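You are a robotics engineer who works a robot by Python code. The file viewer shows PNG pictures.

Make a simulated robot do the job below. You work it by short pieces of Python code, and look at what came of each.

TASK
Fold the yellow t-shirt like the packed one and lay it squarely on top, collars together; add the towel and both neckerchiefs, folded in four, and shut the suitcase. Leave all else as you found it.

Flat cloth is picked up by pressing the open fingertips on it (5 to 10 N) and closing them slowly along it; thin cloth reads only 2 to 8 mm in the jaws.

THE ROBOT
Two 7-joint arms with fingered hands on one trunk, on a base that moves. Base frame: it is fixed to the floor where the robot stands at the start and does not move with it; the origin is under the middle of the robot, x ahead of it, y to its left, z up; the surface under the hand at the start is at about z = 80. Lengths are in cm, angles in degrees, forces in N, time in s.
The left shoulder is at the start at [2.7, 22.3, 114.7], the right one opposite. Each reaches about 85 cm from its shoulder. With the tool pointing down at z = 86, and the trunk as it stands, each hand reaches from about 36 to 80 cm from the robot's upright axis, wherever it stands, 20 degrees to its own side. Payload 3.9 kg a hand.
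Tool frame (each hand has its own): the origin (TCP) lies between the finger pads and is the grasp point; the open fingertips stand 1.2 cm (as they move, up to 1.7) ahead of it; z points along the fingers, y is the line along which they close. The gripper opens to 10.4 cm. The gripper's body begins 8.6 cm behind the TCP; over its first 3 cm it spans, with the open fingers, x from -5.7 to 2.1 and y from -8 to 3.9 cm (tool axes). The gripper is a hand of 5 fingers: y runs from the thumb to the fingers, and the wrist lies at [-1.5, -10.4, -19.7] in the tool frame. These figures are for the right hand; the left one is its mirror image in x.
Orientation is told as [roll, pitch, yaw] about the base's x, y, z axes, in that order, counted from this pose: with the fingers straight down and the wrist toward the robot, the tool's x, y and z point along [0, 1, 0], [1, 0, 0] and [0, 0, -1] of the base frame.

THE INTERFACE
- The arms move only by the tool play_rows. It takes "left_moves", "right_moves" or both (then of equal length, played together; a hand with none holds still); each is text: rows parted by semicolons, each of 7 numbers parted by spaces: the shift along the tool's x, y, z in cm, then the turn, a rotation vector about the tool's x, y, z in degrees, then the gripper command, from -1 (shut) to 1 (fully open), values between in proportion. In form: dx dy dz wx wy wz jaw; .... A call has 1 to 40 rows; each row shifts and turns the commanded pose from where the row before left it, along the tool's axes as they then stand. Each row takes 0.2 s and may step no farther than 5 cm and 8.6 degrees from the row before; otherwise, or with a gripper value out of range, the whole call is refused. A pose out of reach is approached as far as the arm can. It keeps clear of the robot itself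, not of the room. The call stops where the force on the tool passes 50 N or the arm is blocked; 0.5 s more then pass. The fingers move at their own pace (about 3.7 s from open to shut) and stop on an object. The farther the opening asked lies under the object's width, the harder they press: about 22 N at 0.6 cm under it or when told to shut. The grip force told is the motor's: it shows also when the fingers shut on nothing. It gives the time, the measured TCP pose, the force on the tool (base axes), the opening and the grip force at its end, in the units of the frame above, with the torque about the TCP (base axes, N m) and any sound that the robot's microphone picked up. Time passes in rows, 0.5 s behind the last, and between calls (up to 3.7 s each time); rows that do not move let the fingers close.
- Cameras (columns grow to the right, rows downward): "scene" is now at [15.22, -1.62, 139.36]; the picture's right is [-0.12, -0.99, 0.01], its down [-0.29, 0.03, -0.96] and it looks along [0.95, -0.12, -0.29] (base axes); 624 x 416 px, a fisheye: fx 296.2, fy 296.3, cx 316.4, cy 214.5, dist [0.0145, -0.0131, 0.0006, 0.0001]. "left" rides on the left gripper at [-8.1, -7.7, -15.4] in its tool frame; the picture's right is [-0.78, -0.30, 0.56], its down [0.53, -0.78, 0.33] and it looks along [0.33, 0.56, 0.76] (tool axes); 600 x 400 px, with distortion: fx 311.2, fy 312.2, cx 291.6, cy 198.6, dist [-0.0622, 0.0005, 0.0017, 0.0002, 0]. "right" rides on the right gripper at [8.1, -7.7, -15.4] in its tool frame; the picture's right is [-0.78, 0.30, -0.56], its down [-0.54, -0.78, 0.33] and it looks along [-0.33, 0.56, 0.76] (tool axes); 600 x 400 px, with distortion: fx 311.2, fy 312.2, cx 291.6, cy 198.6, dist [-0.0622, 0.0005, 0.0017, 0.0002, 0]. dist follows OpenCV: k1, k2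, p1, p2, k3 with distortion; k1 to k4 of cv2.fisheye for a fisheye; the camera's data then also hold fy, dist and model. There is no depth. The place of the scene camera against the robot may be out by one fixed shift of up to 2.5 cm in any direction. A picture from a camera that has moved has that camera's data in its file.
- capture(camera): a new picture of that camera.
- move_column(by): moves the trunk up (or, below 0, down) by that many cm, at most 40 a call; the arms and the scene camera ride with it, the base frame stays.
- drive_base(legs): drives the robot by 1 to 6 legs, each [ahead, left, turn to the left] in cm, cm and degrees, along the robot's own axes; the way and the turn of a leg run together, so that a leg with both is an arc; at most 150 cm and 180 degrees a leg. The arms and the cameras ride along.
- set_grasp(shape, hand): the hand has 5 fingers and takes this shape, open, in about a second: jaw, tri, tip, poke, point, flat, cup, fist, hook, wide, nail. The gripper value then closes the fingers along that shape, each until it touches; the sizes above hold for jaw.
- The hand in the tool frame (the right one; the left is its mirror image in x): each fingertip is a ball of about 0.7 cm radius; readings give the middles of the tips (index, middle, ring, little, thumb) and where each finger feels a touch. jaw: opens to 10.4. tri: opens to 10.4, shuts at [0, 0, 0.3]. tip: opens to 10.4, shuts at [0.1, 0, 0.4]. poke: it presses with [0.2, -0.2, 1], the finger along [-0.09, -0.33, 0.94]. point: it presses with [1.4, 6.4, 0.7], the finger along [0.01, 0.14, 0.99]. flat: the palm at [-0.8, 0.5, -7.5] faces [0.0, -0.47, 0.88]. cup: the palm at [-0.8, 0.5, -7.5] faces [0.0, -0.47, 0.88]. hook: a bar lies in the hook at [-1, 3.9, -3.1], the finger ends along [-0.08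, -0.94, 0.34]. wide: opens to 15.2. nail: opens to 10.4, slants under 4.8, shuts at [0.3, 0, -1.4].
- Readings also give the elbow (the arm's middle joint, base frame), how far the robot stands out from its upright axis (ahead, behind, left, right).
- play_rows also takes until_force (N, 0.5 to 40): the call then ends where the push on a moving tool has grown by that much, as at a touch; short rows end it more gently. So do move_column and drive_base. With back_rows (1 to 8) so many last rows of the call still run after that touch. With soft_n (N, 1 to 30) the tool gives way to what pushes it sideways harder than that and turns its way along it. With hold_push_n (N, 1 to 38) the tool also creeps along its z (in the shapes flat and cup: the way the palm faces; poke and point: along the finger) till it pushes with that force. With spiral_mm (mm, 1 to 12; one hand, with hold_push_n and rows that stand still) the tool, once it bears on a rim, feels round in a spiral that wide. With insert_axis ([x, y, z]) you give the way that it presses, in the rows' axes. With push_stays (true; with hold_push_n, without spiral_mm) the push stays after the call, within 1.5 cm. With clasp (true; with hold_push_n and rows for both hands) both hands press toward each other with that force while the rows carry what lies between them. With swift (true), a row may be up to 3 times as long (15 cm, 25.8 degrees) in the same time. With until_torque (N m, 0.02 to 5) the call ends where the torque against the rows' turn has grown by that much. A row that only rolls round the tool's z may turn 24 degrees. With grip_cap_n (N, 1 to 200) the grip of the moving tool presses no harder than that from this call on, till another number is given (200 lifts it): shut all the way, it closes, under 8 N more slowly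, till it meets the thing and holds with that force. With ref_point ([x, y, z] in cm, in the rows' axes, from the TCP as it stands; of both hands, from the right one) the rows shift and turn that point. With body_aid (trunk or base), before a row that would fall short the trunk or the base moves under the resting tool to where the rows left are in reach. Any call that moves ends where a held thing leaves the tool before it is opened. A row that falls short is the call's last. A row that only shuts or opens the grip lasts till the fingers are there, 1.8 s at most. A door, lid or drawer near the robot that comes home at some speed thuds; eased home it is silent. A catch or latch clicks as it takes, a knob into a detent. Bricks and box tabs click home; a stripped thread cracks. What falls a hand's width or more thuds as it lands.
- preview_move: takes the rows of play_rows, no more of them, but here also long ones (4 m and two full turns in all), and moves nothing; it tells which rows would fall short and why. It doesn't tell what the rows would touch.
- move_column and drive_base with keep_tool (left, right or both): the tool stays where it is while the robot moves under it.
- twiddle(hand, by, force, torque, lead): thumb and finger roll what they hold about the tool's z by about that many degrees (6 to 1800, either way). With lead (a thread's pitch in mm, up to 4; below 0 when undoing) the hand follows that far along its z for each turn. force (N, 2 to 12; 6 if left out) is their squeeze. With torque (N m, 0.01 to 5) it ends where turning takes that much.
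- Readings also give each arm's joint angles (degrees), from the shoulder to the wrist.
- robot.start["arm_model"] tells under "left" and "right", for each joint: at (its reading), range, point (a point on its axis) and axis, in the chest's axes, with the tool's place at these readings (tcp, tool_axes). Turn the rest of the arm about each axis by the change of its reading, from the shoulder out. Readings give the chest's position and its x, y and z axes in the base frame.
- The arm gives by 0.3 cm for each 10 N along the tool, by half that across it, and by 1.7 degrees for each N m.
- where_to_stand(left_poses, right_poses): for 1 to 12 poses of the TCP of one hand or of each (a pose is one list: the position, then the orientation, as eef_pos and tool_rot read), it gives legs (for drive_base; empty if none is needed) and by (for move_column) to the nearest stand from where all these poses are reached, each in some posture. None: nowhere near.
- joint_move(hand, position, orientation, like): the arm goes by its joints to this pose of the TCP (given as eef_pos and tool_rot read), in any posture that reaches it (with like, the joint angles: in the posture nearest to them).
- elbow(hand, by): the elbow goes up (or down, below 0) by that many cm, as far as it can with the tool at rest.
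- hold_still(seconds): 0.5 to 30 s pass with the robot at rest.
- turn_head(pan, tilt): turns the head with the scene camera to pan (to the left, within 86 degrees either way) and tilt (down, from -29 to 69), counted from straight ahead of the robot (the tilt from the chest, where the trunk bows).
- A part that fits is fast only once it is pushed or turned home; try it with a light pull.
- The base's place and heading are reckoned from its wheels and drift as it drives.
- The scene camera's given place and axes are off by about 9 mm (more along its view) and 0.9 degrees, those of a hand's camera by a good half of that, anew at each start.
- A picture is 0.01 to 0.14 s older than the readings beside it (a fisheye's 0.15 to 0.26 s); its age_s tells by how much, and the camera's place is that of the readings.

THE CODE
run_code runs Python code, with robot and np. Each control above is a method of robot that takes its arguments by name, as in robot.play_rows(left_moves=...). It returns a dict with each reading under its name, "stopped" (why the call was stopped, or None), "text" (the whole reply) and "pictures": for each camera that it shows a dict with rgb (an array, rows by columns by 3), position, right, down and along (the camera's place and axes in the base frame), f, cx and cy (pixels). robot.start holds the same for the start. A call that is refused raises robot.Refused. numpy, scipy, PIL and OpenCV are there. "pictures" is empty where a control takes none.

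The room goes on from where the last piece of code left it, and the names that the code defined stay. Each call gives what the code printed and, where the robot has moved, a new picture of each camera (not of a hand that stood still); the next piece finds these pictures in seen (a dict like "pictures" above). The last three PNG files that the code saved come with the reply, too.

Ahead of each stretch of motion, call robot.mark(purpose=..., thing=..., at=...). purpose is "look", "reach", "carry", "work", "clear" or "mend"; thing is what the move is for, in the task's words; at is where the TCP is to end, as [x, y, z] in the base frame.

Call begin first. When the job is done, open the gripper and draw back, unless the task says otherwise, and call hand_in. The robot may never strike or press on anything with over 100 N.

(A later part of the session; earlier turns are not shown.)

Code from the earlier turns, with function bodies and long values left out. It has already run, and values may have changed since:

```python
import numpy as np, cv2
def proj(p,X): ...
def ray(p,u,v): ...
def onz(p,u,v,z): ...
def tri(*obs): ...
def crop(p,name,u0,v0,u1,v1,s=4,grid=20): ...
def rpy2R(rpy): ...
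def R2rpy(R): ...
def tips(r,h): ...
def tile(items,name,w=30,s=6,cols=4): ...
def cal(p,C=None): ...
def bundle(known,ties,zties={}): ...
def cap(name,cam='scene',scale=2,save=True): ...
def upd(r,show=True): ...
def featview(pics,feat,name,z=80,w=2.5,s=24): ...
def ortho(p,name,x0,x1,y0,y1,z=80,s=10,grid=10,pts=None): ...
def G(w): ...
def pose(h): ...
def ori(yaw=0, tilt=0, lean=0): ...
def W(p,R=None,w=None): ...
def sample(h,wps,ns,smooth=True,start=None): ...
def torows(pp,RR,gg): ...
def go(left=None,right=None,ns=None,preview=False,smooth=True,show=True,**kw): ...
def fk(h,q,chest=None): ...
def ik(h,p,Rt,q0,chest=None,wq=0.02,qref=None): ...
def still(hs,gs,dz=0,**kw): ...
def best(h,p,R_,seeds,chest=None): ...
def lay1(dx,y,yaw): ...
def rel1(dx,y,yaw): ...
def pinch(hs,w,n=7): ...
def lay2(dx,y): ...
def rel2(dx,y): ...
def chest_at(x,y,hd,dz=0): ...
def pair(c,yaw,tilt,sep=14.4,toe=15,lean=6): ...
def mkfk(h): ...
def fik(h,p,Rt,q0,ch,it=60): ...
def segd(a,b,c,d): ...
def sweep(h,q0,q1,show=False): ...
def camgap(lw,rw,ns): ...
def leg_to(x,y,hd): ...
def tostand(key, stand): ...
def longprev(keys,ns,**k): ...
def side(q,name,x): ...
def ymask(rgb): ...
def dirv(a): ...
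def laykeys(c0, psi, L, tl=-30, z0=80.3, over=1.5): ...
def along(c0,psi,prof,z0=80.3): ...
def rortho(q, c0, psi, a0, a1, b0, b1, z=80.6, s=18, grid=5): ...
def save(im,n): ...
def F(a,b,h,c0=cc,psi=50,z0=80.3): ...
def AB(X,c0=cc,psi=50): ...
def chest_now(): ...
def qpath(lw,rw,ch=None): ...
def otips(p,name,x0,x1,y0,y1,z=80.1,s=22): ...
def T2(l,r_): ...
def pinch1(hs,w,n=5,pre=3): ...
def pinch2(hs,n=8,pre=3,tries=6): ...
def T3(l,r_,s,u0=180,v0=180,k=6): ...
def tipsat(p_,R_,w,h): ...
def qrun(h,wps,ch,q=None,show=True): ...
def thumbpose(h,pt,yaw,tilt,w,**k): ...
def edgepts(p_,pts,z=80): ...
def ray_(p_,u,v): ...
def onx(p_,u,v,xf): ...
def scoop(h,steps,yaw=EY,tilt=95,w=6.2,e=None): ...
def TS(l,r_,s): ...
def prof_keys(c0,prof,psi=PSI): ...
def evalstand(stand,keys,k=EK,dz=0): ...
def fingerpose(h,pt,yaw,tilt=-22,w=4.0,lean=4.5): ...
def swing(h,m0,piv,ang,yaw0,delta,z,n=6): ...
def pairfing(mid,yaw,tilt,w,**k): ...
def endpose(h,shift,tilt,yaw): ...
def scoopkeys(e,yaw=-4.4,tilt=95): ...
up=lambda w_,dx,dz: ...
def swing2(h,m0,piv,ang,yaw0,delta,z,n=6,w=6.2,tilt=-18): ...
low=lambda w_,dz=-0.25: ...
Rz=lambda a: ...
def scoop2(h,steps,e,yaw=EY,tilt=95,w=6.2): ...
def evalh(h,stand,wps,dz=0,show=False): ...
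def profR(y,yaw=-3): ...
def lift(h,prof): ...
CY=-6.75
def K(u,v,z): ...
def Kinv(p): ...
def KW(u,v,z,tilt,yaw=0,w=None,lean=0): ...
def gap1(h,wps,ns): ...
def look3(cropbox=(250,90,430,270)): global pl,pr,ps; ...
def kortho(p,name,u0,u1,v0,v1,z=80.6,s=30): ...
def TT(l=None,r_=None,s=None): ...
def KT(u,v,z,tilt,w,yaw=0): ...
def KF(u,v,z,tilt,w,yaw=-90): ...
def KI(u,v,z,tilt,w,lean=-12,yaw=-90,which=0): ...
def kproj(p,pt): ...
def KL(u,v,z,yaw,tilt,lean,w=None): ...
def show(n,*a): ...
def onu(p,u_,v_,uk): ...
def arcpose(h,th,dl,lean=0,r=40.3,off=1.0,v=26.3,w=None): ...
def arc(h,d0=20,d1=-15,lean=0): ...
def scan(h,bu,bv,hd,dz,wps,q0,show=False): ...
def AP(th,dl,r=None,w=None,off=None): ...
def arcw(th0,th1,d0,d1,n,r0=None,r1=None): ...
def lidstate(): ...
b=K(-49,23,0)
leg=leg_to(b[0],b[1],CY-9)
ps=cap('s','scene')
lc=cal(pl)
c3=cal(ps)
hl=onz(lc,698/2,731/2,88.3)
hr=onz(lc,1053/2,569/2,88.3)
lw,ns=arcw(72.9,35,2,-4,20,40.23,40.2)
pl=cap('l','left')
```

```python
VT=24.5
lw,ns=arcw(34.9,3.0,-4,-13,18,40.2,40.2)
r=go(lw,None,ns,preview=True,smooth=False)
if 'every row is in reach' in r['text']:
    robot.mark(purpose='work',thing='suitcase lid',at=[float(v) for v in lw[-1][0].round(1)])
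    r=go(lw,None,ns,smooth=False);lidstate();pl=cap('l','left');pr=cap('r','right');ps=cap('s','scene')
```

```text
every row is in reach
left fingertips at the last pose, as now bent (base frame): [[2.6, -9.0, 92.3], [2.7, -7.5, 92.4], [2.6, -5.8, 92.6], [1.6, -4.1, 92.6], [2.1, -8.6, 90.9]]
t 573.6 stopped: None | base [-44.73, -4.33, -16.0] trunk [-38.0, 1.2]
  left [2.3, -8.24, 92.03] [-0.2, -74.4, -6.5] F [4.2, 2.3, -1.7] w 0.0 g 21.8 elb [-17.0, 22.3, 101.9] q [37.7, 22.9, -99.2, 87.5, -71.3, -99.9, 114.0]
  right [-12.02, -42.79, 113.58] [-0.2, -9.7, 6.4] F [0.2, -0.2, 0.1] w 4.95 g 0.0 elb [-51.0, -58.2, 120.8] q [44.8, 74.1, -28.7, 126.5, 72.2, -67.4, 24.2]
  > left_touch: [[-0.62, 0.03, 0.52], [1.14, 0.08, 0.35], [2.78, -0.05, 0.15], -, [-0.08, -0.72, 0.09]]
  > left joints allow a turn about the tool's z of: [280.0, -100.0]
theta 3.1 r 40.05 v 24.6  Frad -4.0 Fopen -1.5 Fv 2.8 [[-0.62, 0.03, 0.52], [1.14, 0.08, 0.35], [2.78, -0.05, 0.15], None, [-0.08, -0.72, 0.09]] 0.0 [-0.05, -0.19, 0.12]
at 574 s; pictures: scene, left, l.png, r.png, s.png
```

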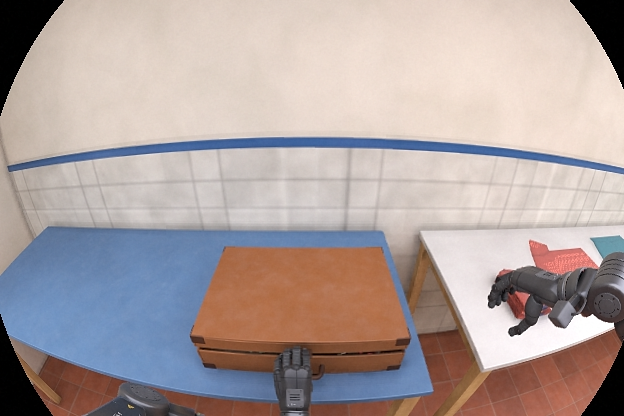

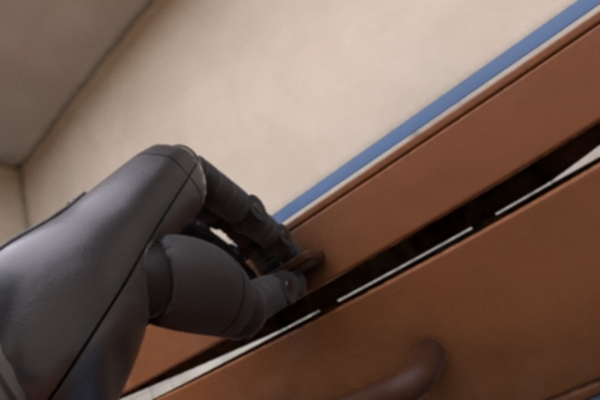

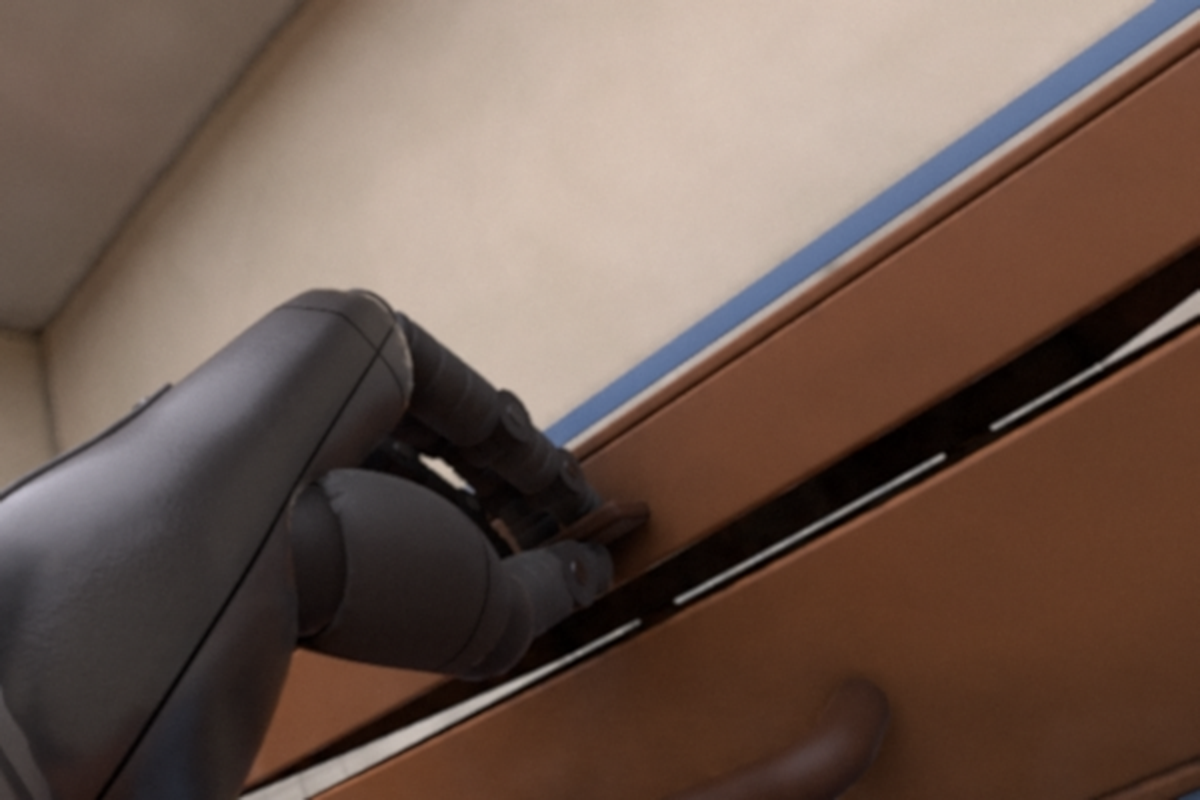

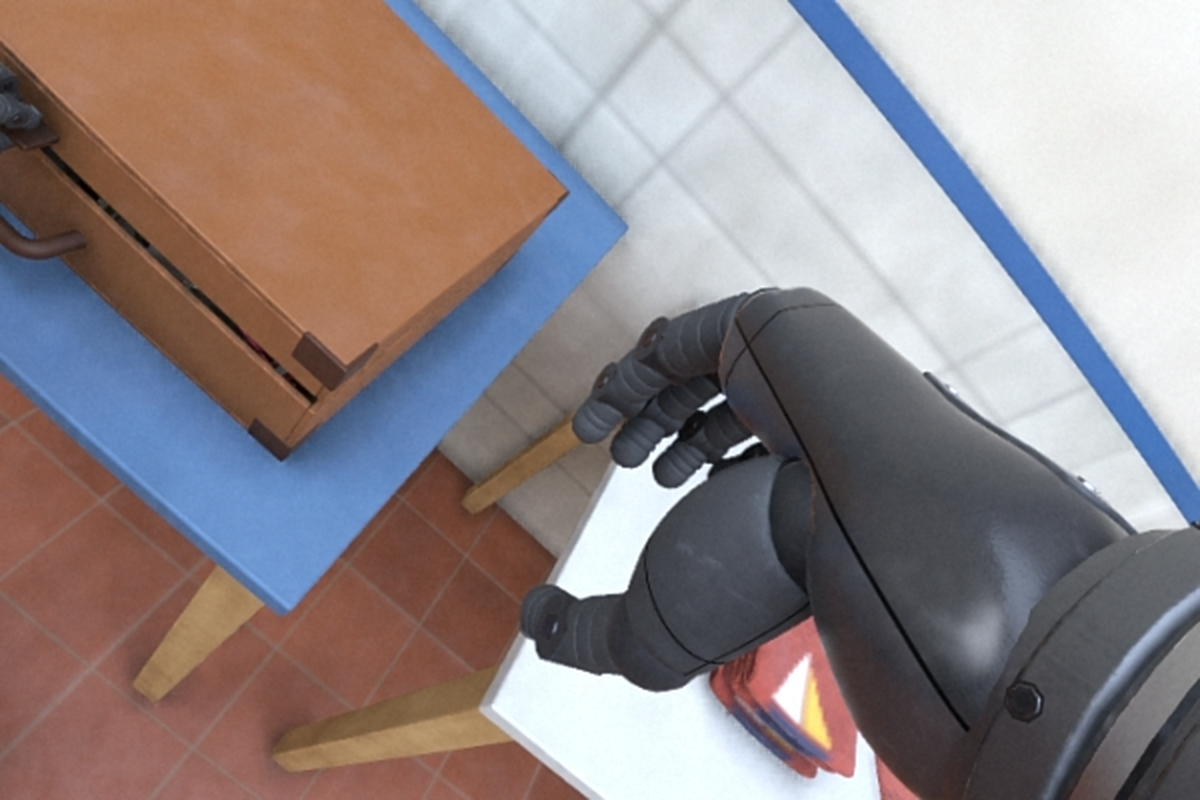

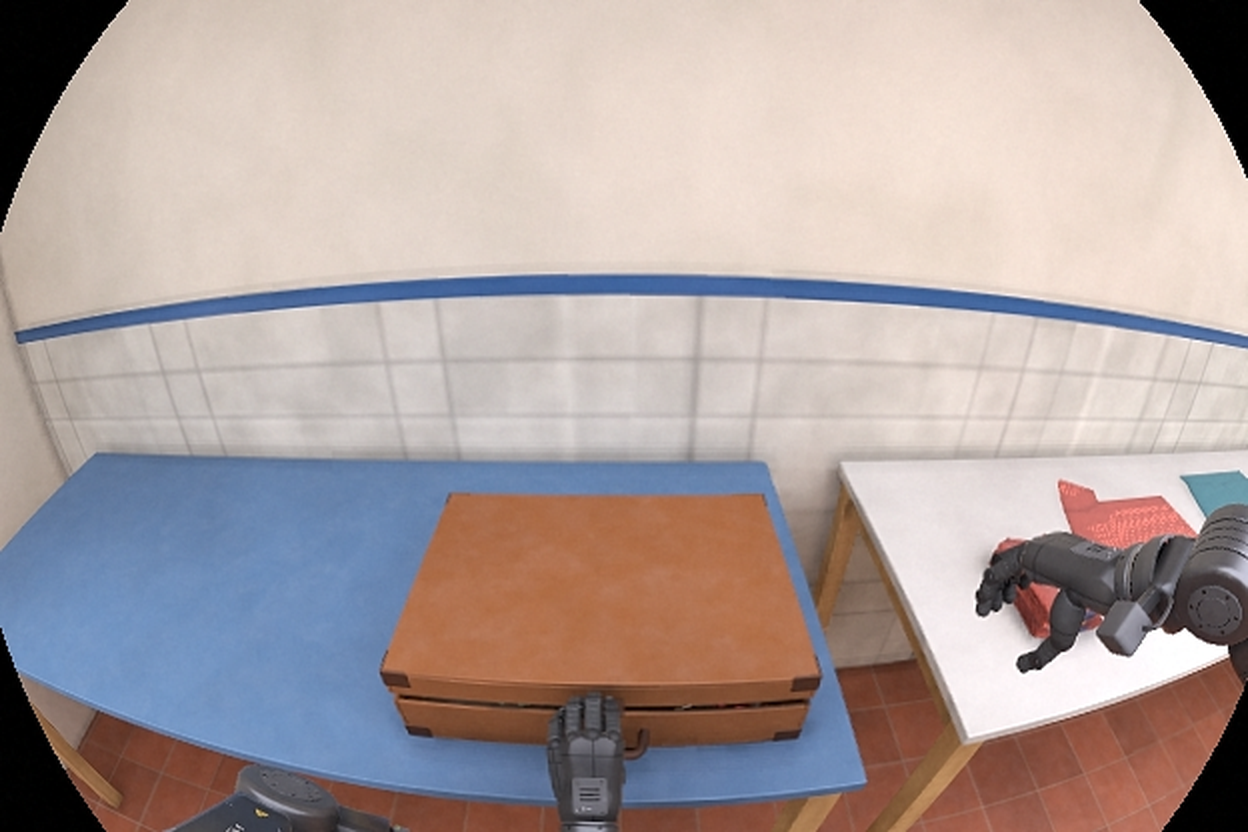

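```python
VT=24.6
lw=[AP(1.2,-13.5,39.97),AP(-1.2,-14.5,39.97)];ns=[4,10]
robot.mark(purpose='work',thing='suitcase lid',at=[float(v) for v in AP(0,-14,40)[0].round(1)])
r=go(lw,None,ns,smooth=False,until_force=8);lidstate();print([l for l in r['text'].split('\n') if 'sound' in l.lower() or 'click' in l.lower() or 'thud' in l.lower()])
pl=cap('l','left');pr=cap('r','right')
```

```text
t 575.9 stopped: stopped in row 9 (left hand): the force on the tool changed by as much as was asked; the commanded pose now lies on the row's line, as far along as the tool got | base [-44.73, -4.33, -16.0] trunk [-38.0, 1.2]
  left [2.19, -8.25, 90.63] [-0.8, -76.4, -6.1] F [3.3, 1.8, -1.0] w 0.0 g 22.0 elb [-17.7, 21.6, 101.2] q [36.2, 21.2, -99.4, 82.3, -73.5, -100.4, 117.3]
  right [-12.06, -42.82, 113.58] [-0.1, -9.7, 6.4] F [0.1, -0.3, 0.2] w 4.95 g 0.1 elb [-51.0, -58.2, 120.8] q [44.8, 74.1, -28.7, 126.5, 72.2, -67.4, 24.2]
  > left_touch: [[-0.6, 0.08, 0.49], [1.04, -0.03, 0.29], [2.86, -0.03, 0.15], -, [-0.12, -0.67, 0.07]]
  > left joints allow a turn about the tool's z of: [270.0, -90.0]
  > stopped in row 9 (left hand): the force on the tool changed by as much as was asked; the commanded pose now lies on the row's line, as far along as the tool got
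theta 1.1 r 40.05 v 24.6  Frad -3.1 Fopen -0.9 Fv 2.2 [[-0.6, 0.08, 0.49], [1.04, -0.03, 0.29], [2.86, -0.03, 0.15], None, [-0.12, -0.67, 0.07]] 0.0 [-0.04, -0.13, 0.08]
[]
at 576 s; pictures: scene, left, l.png, r.png
```

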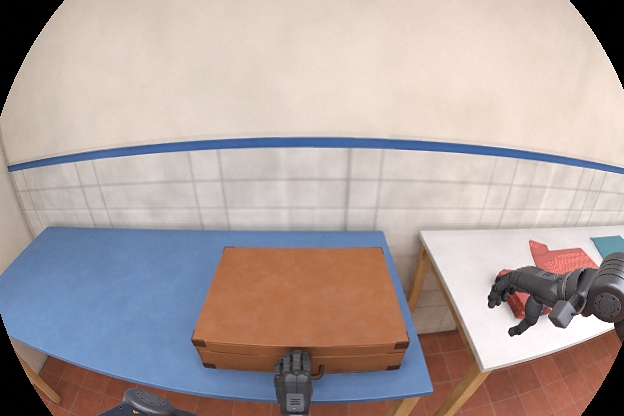

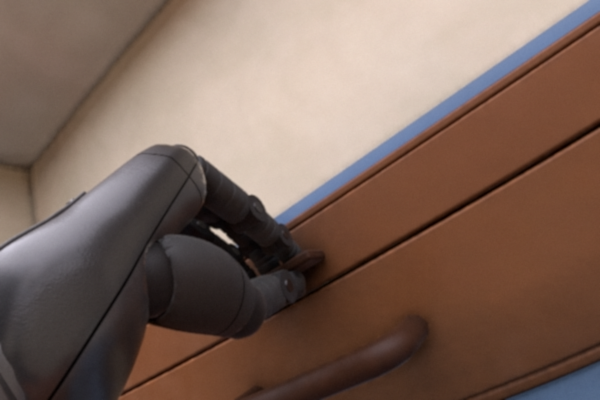

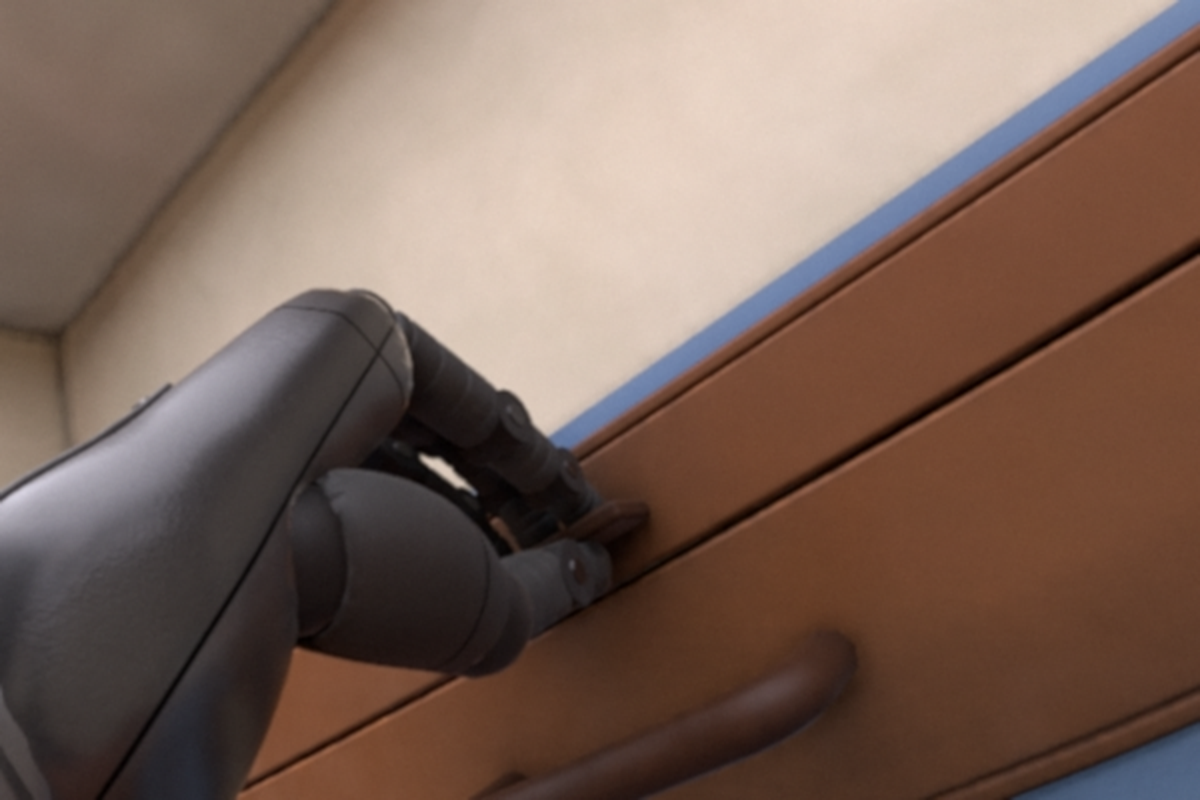

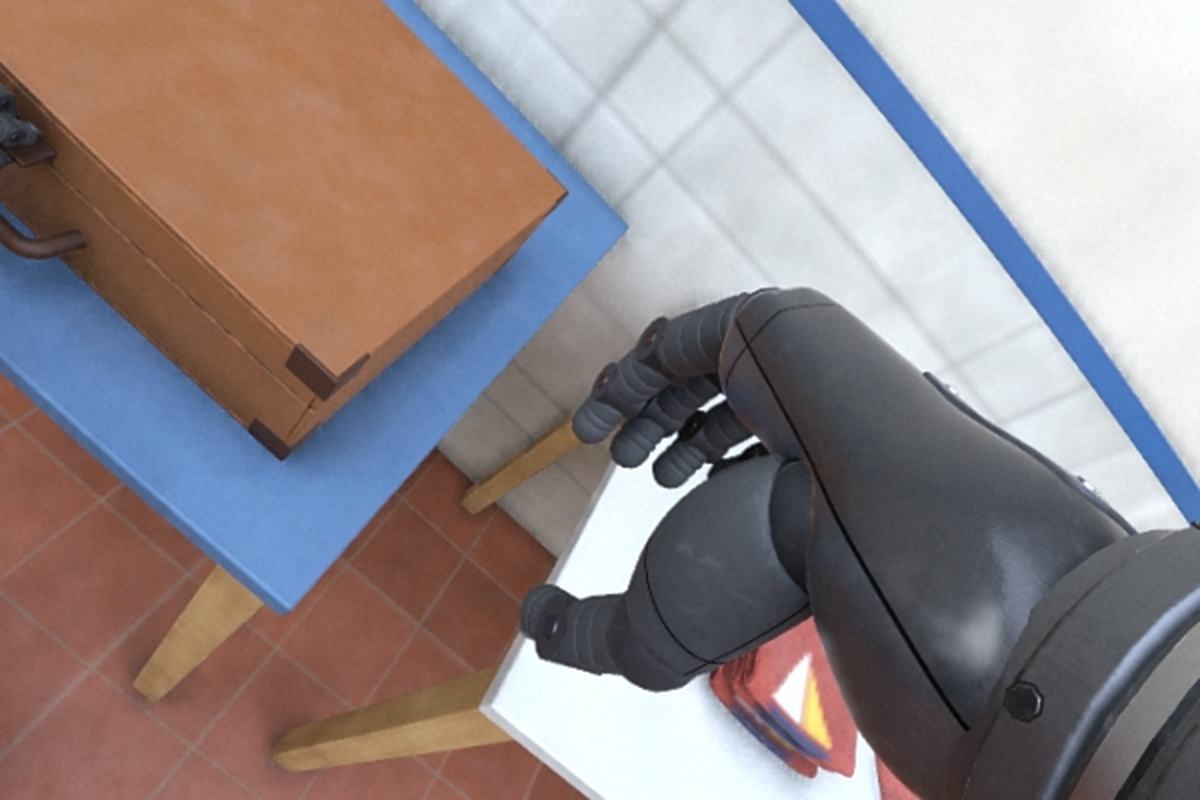

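```python
p0,Rc=pose('left')
lw=[W(p0+[0.05,0,-1.2],Rc)];ns=[10]
robot.mark(purpose='work',thing='suitcase lid',at=[float(v) for v in (p0+[0,0,-0.4]).round(1)])
r=go(lw,None,ns,smooth=False,until_force=20);lidstate();print(r['text'][:1500])
pl=cap('l','left');crop(pl,'l2',280,100,600,330,4)
```

```text
t 578.4 stopped: None | base [-44.73, -4.33, -16.0] trunk [-38.0, 1.2]
  left [2.03, -8.35, 90.29] [-0.5, -76.8, -6.3] F [1.4, 4.0, 17.9] w 0.0 g 21.7 elb [-18.0, 21.2, 100.9] q [35.7, 20.5, -99.1, 80.6, -73.9, -100.4, 117.9]
  right [-12.28, -42.77, 113.66] [-0.2, -9.8, 6.4] F [0.2, -0.4, 0.2] w 4.95 g 0.1 elb [-51.0, -58.2, 120.8] q [44.8, 74.1, -28.7, 126.5, 72.2, -67.3, 24.2]
  > left_touch: [[-0.39, 0.46, 0.59], [1.12, 0.44, 0.55], [2.87, 0.29, 0.19], -, [-0.02, -0.31, 0.12]]
  > left joints allow a turn about the tool's z of: [280.0, -90.0]
theta 0.6 r 40.18 v 24.5  Frad -0.7 Fopen 17.9 Fv 4.1 [[-0.39, 0.46, 0.59], [1.12, 0.44, 0.55], [2.87, 0.29, 0.19], None, [-0.02, -0.31, 0.12]] 0.0 [0.09, -0.26, 0.1]
time: 578.4
left_eef_pos: [2.03, -8.35, 90.29]
left_tool_rot: [-0.5, -76.8, -6.3]
left_wrist_force: [1.4, 4.0, 17.9]
left_moment: [0.09, -0.26, 0.1]
left_gripper_width: 0.0
left_grasp_force: 21.7
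left_shape: jaw
left_fingertips: [[-0.41, 0.8, 0.41], [1.11, 0.82, 0.37], [2.85, 0.75, 0.01], [4.27, 0.34, -1.18], [0.0, -0.78, 0.26]]
left_touch: [[-0.39, 0.46, 0.59], [1.12, 0.44, 0.55], [2.87, 0.29, 0.19], -, [-0.02, -0.31, 0.12]]
left_joint angles: [35.7, 20.5, -99.1, 80.6, -73.9, -100.4, 117.9]
left_elbow: [-18.0, 21.2, 100.9]
right_eef_pos: [-12.28, -42.77, 113.66]
right_tool_rot: [-0.2, -9.8, 6.4]
right_wrist_force: [0.2, -0.4, 0.2]
right_moment: [0.04, 0.04, 0.04]
right_gripper_width: 4.95
right_grasp_force: 0.1
right_shape: jaw
right_fingertips: [[0.75, 3.24, 0.37], [-1.16, 3.2, 0.39], [-2.83, 3.22, -0.04], [-4.4, 3.43, -1.19], [0.01, -3.27, 0.28]]
right_joint angles: [44.8, 74.1, -28.7, 126.5, 72.2, -67.3, 24.2]
right_elbow: [-51.0, -58.2, 120.8]
left joints allow a turn about the tool's z of: [280.0, -90.0]
trunk travel left (down, up): [-38.0, 1.2]
robot x, y, heading: [-44.73, -4.33, -16.0]
stands out: [48.0, 31.0, 39.0, 61.0]
chest position: [-48.11, -3.44, 126.55]
chest axes: [[0.9611, -0.2762, 0.0003], [0.2762, 0.9611, 0.0009], [-0.0005, -0.0008, 1.0]]
head pan, tilt: [7.9, 29.9]
at 578 s; pictures: scene, left, l.png, l2.png
```

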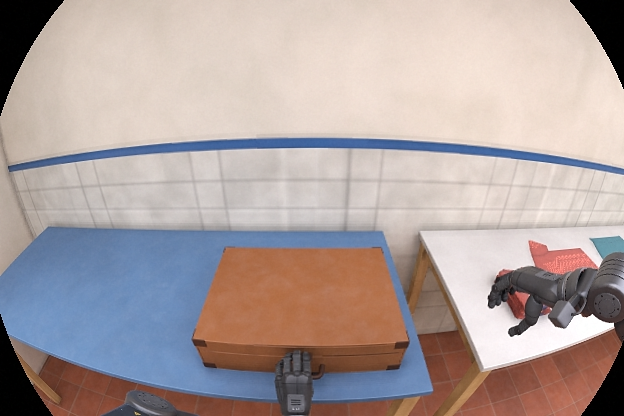

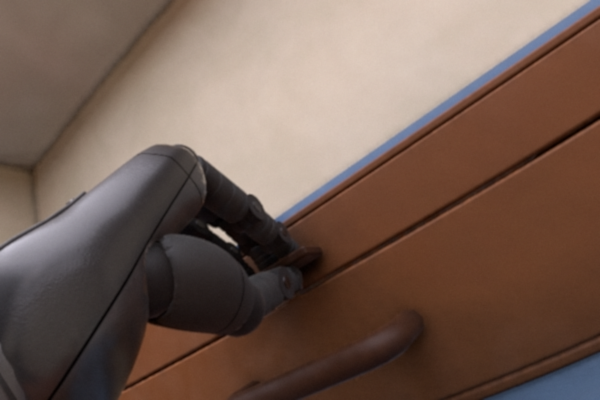

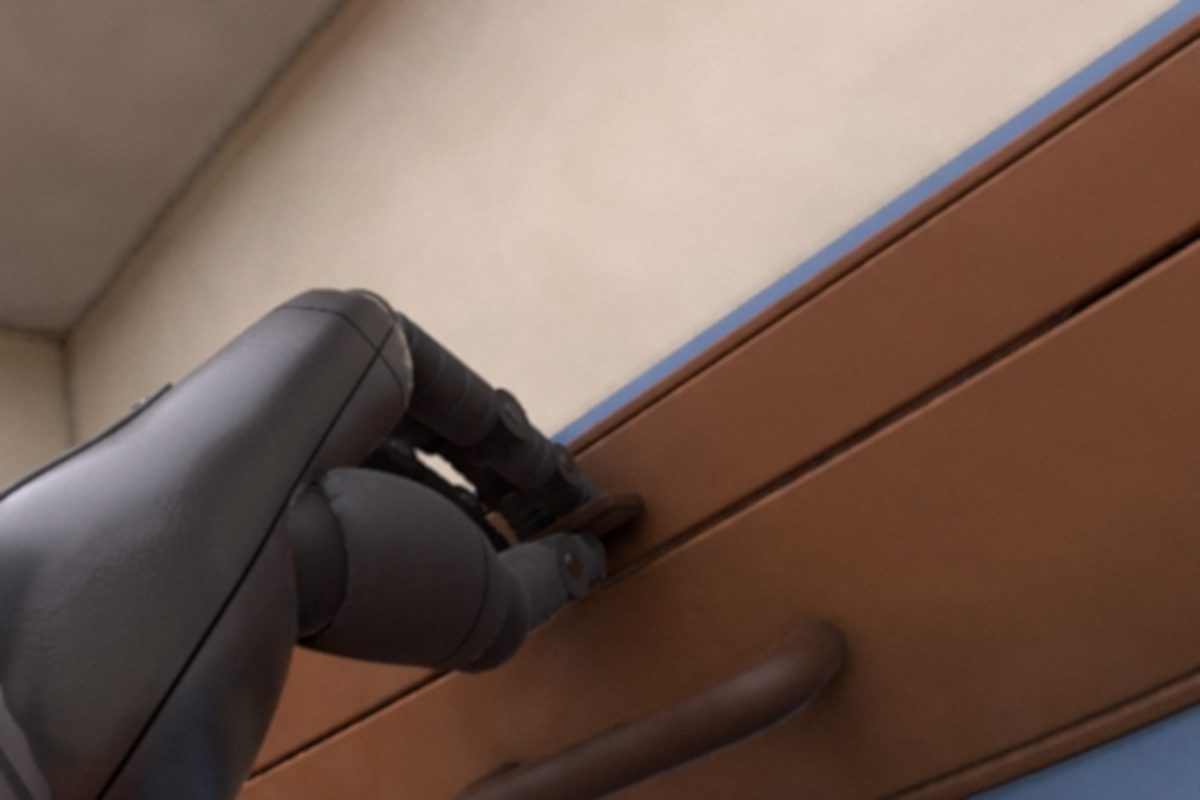

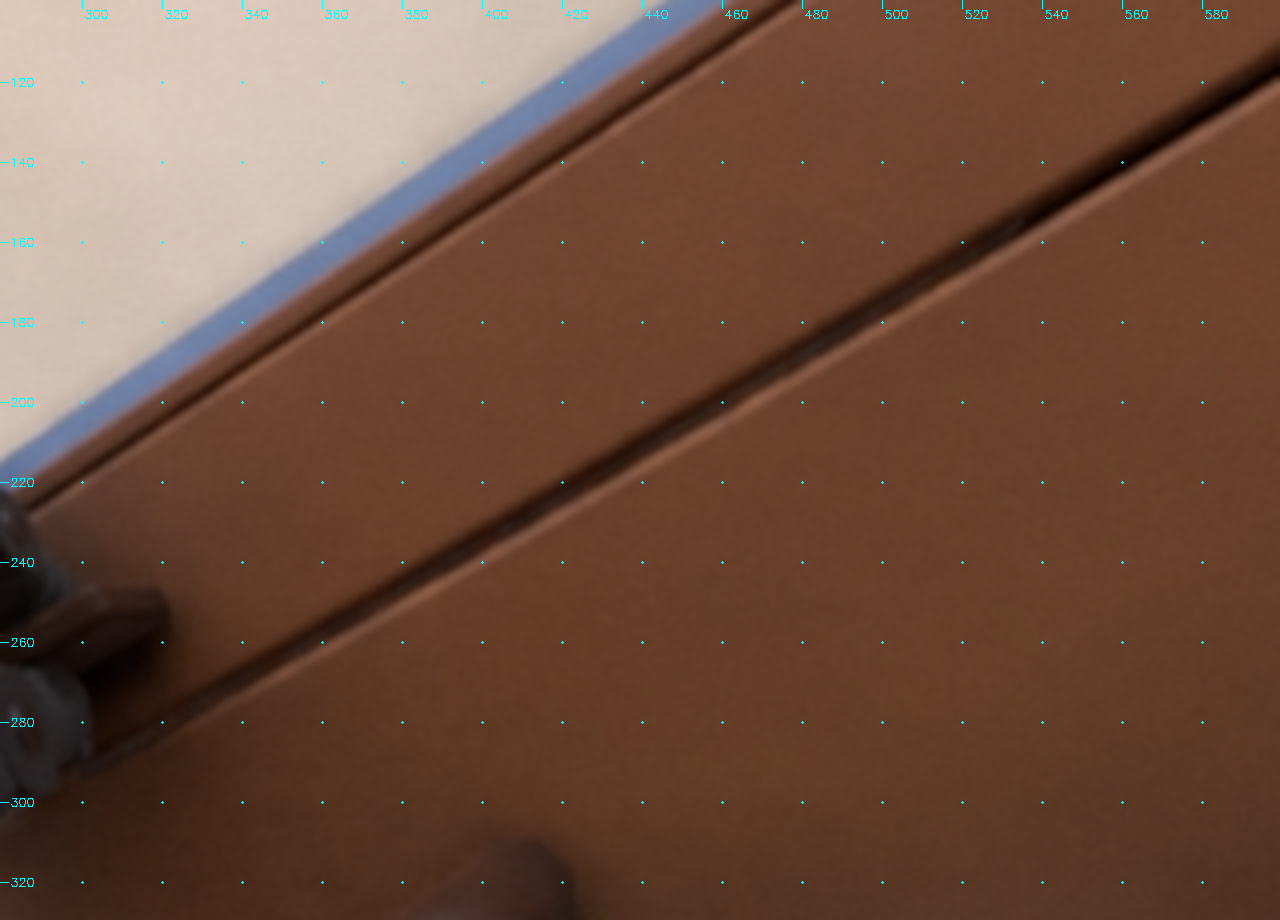

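```python
p0,Rc=pose('left')
off=np.array([0,0,0.8])
lw=[W(p0+off,Rc,0.8),W(p0+off+[0,0,0.1],Rc,3.0),W(K(-6.5,24.8,91.6)+off,Rc,4.5),W(K(-10,28,98)+off,ori(CY-5,68,0),7),W(K(-10.5,36,104)+off,ori(CY-12,58,0),9.5)];ns=[2,4,4,5,5]
qpath(lw,None)
r=go(lw,None,ns,preview=True)
if 'every row is in reach' in r['text']:
    robot.mark(purpose='clear',thing='suitcase lid',at=[float(v) for v in (lw[-1][0]-off).round(1)])
    r=go(lw,None,ns);pl=cap('l','left');pr=cap('r','right');ps=cap('s','scene')
```

```text
left [ 2.  -8.4 91.1] [ 19.  20. -72.  82. -93. -82. 115.] 0.0 33.0 elb [-25.  23.  97.]
left [ 2.  -8.4 91.2] [ 14.  18. -65.  83. -99. -77. 115.] 0.0 38.0 elb [-28.  23.  96.]
left [-2.2 -7.5 92.4] [   6.   19.  -61.   91. -104.  -76.  111.] 0.0 39.0 elb [-32.  24.  95.]
left [-5.3 -3.9 98.8] [ -3.  30. -56. 119. -92. -65.  95.] 0.0 25.0 elb [-34.  31.  97.]
left [ -4.9   4.1 104.8] [ -8.  54. -44. 142. -65. -60.  89.] 0.0 2.0 elb [-32.  42. 106.]
every row is in reach
left fingertips at the last pose, as now bent (base frame): [[-3.9, 3.2, 104.5], [-3.5, 4.6, 104.5], [-3.1, 6.4, 104.7], [-4.0, 8.2, 105.0], [-4.8, 3.9, 103.3]]
t 584.2 stopped: None | base [-44.73, -4.33, -16.0] trunk [-38.0, 1.2]
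  left [-4.59, 3.77, 104.03] [-0.1, -56.7, -18.4] F [-0.1, -0.4, -0.2] w 9.66 g 0.1 elb [-20.8, 41.4, 113.1] q [36.3, 63.0, -92.8, 141.7, -60.7, -83.1, 100.7]
  right [-12.15, -42.73, 113.64] [-0.2, -9.8, 6.4] F [0.2, -0.1, 0.0] w 4.95 g 0.1 elb [-51.0, -58.2, 120.8] q [44.8, 74.1, -28.7, 126.5, 72.2, -67.4, 24.2]
  > left joints allow a turn about the tool's z of: [70.0, -120.0]
at 584 s; pictures: scene, left, l.png, r.png, s.png
```

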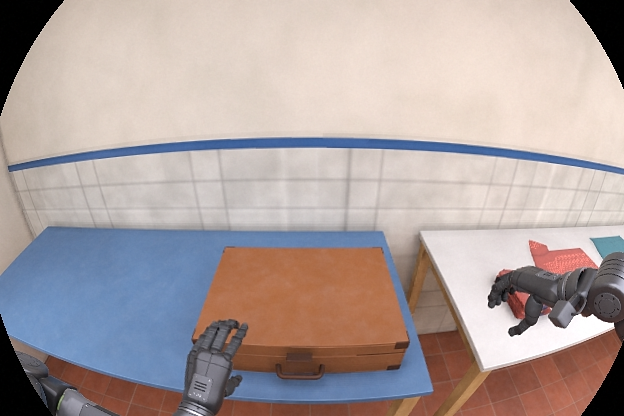

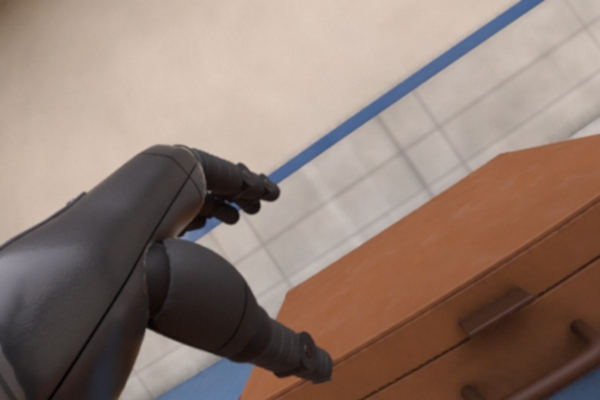

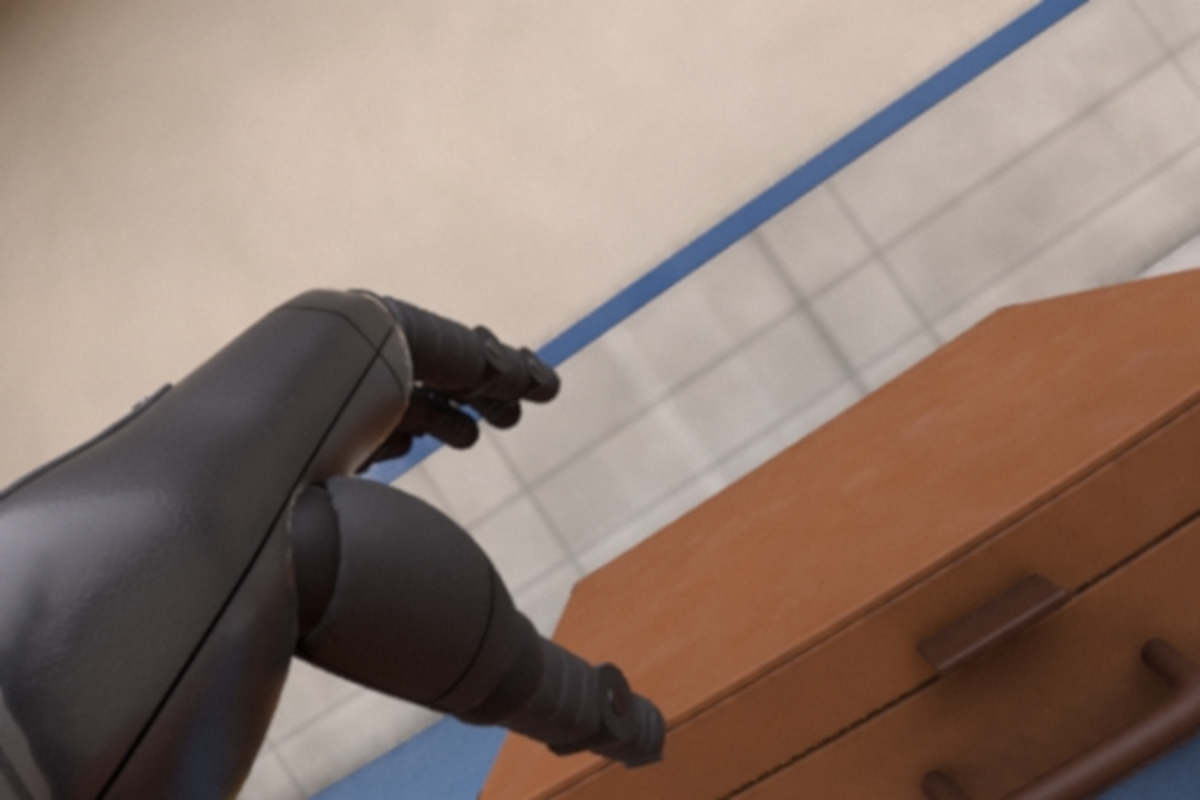

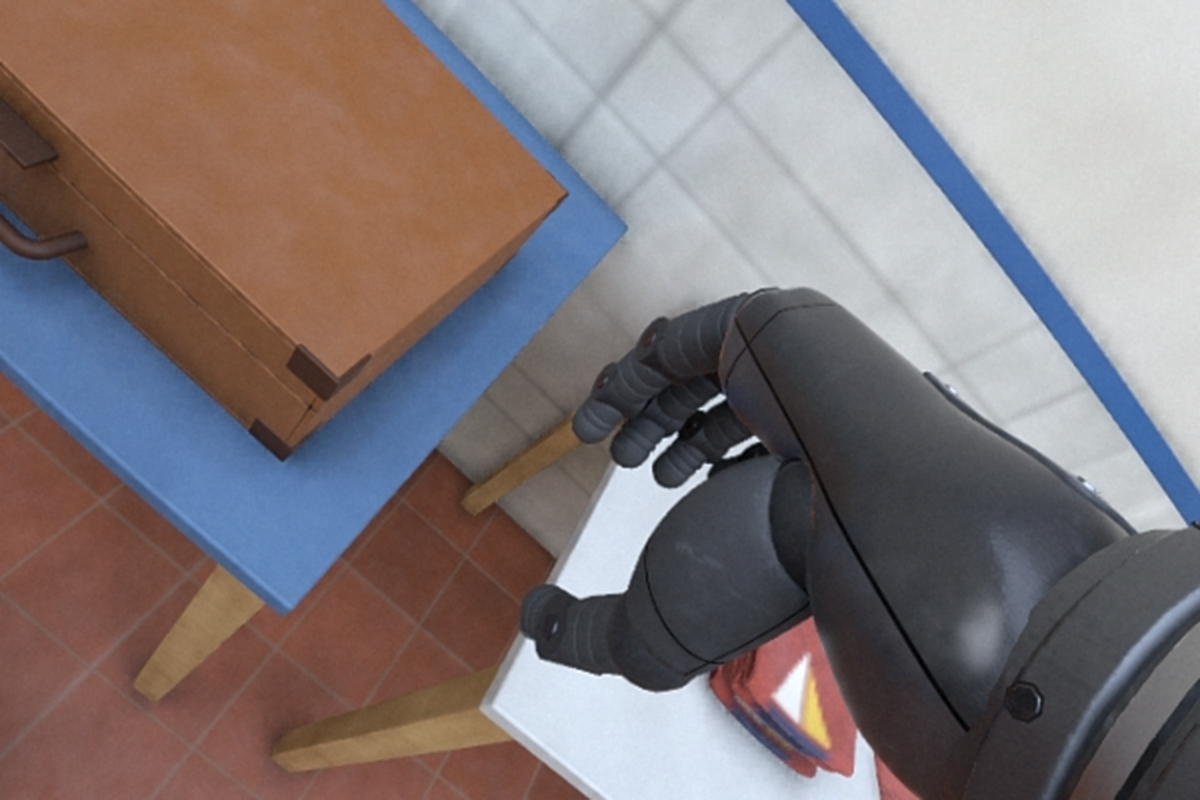

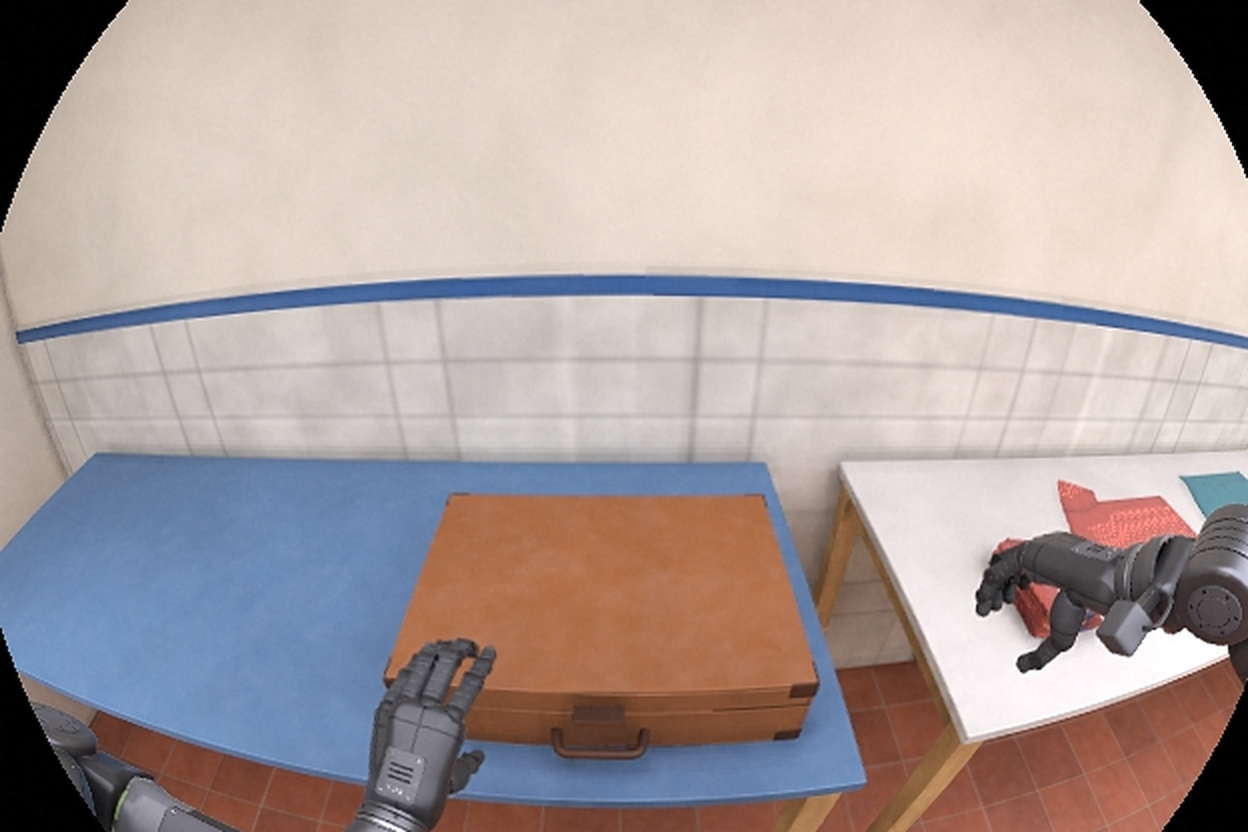

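Request:
hand_in()

```text
Handed in.
```

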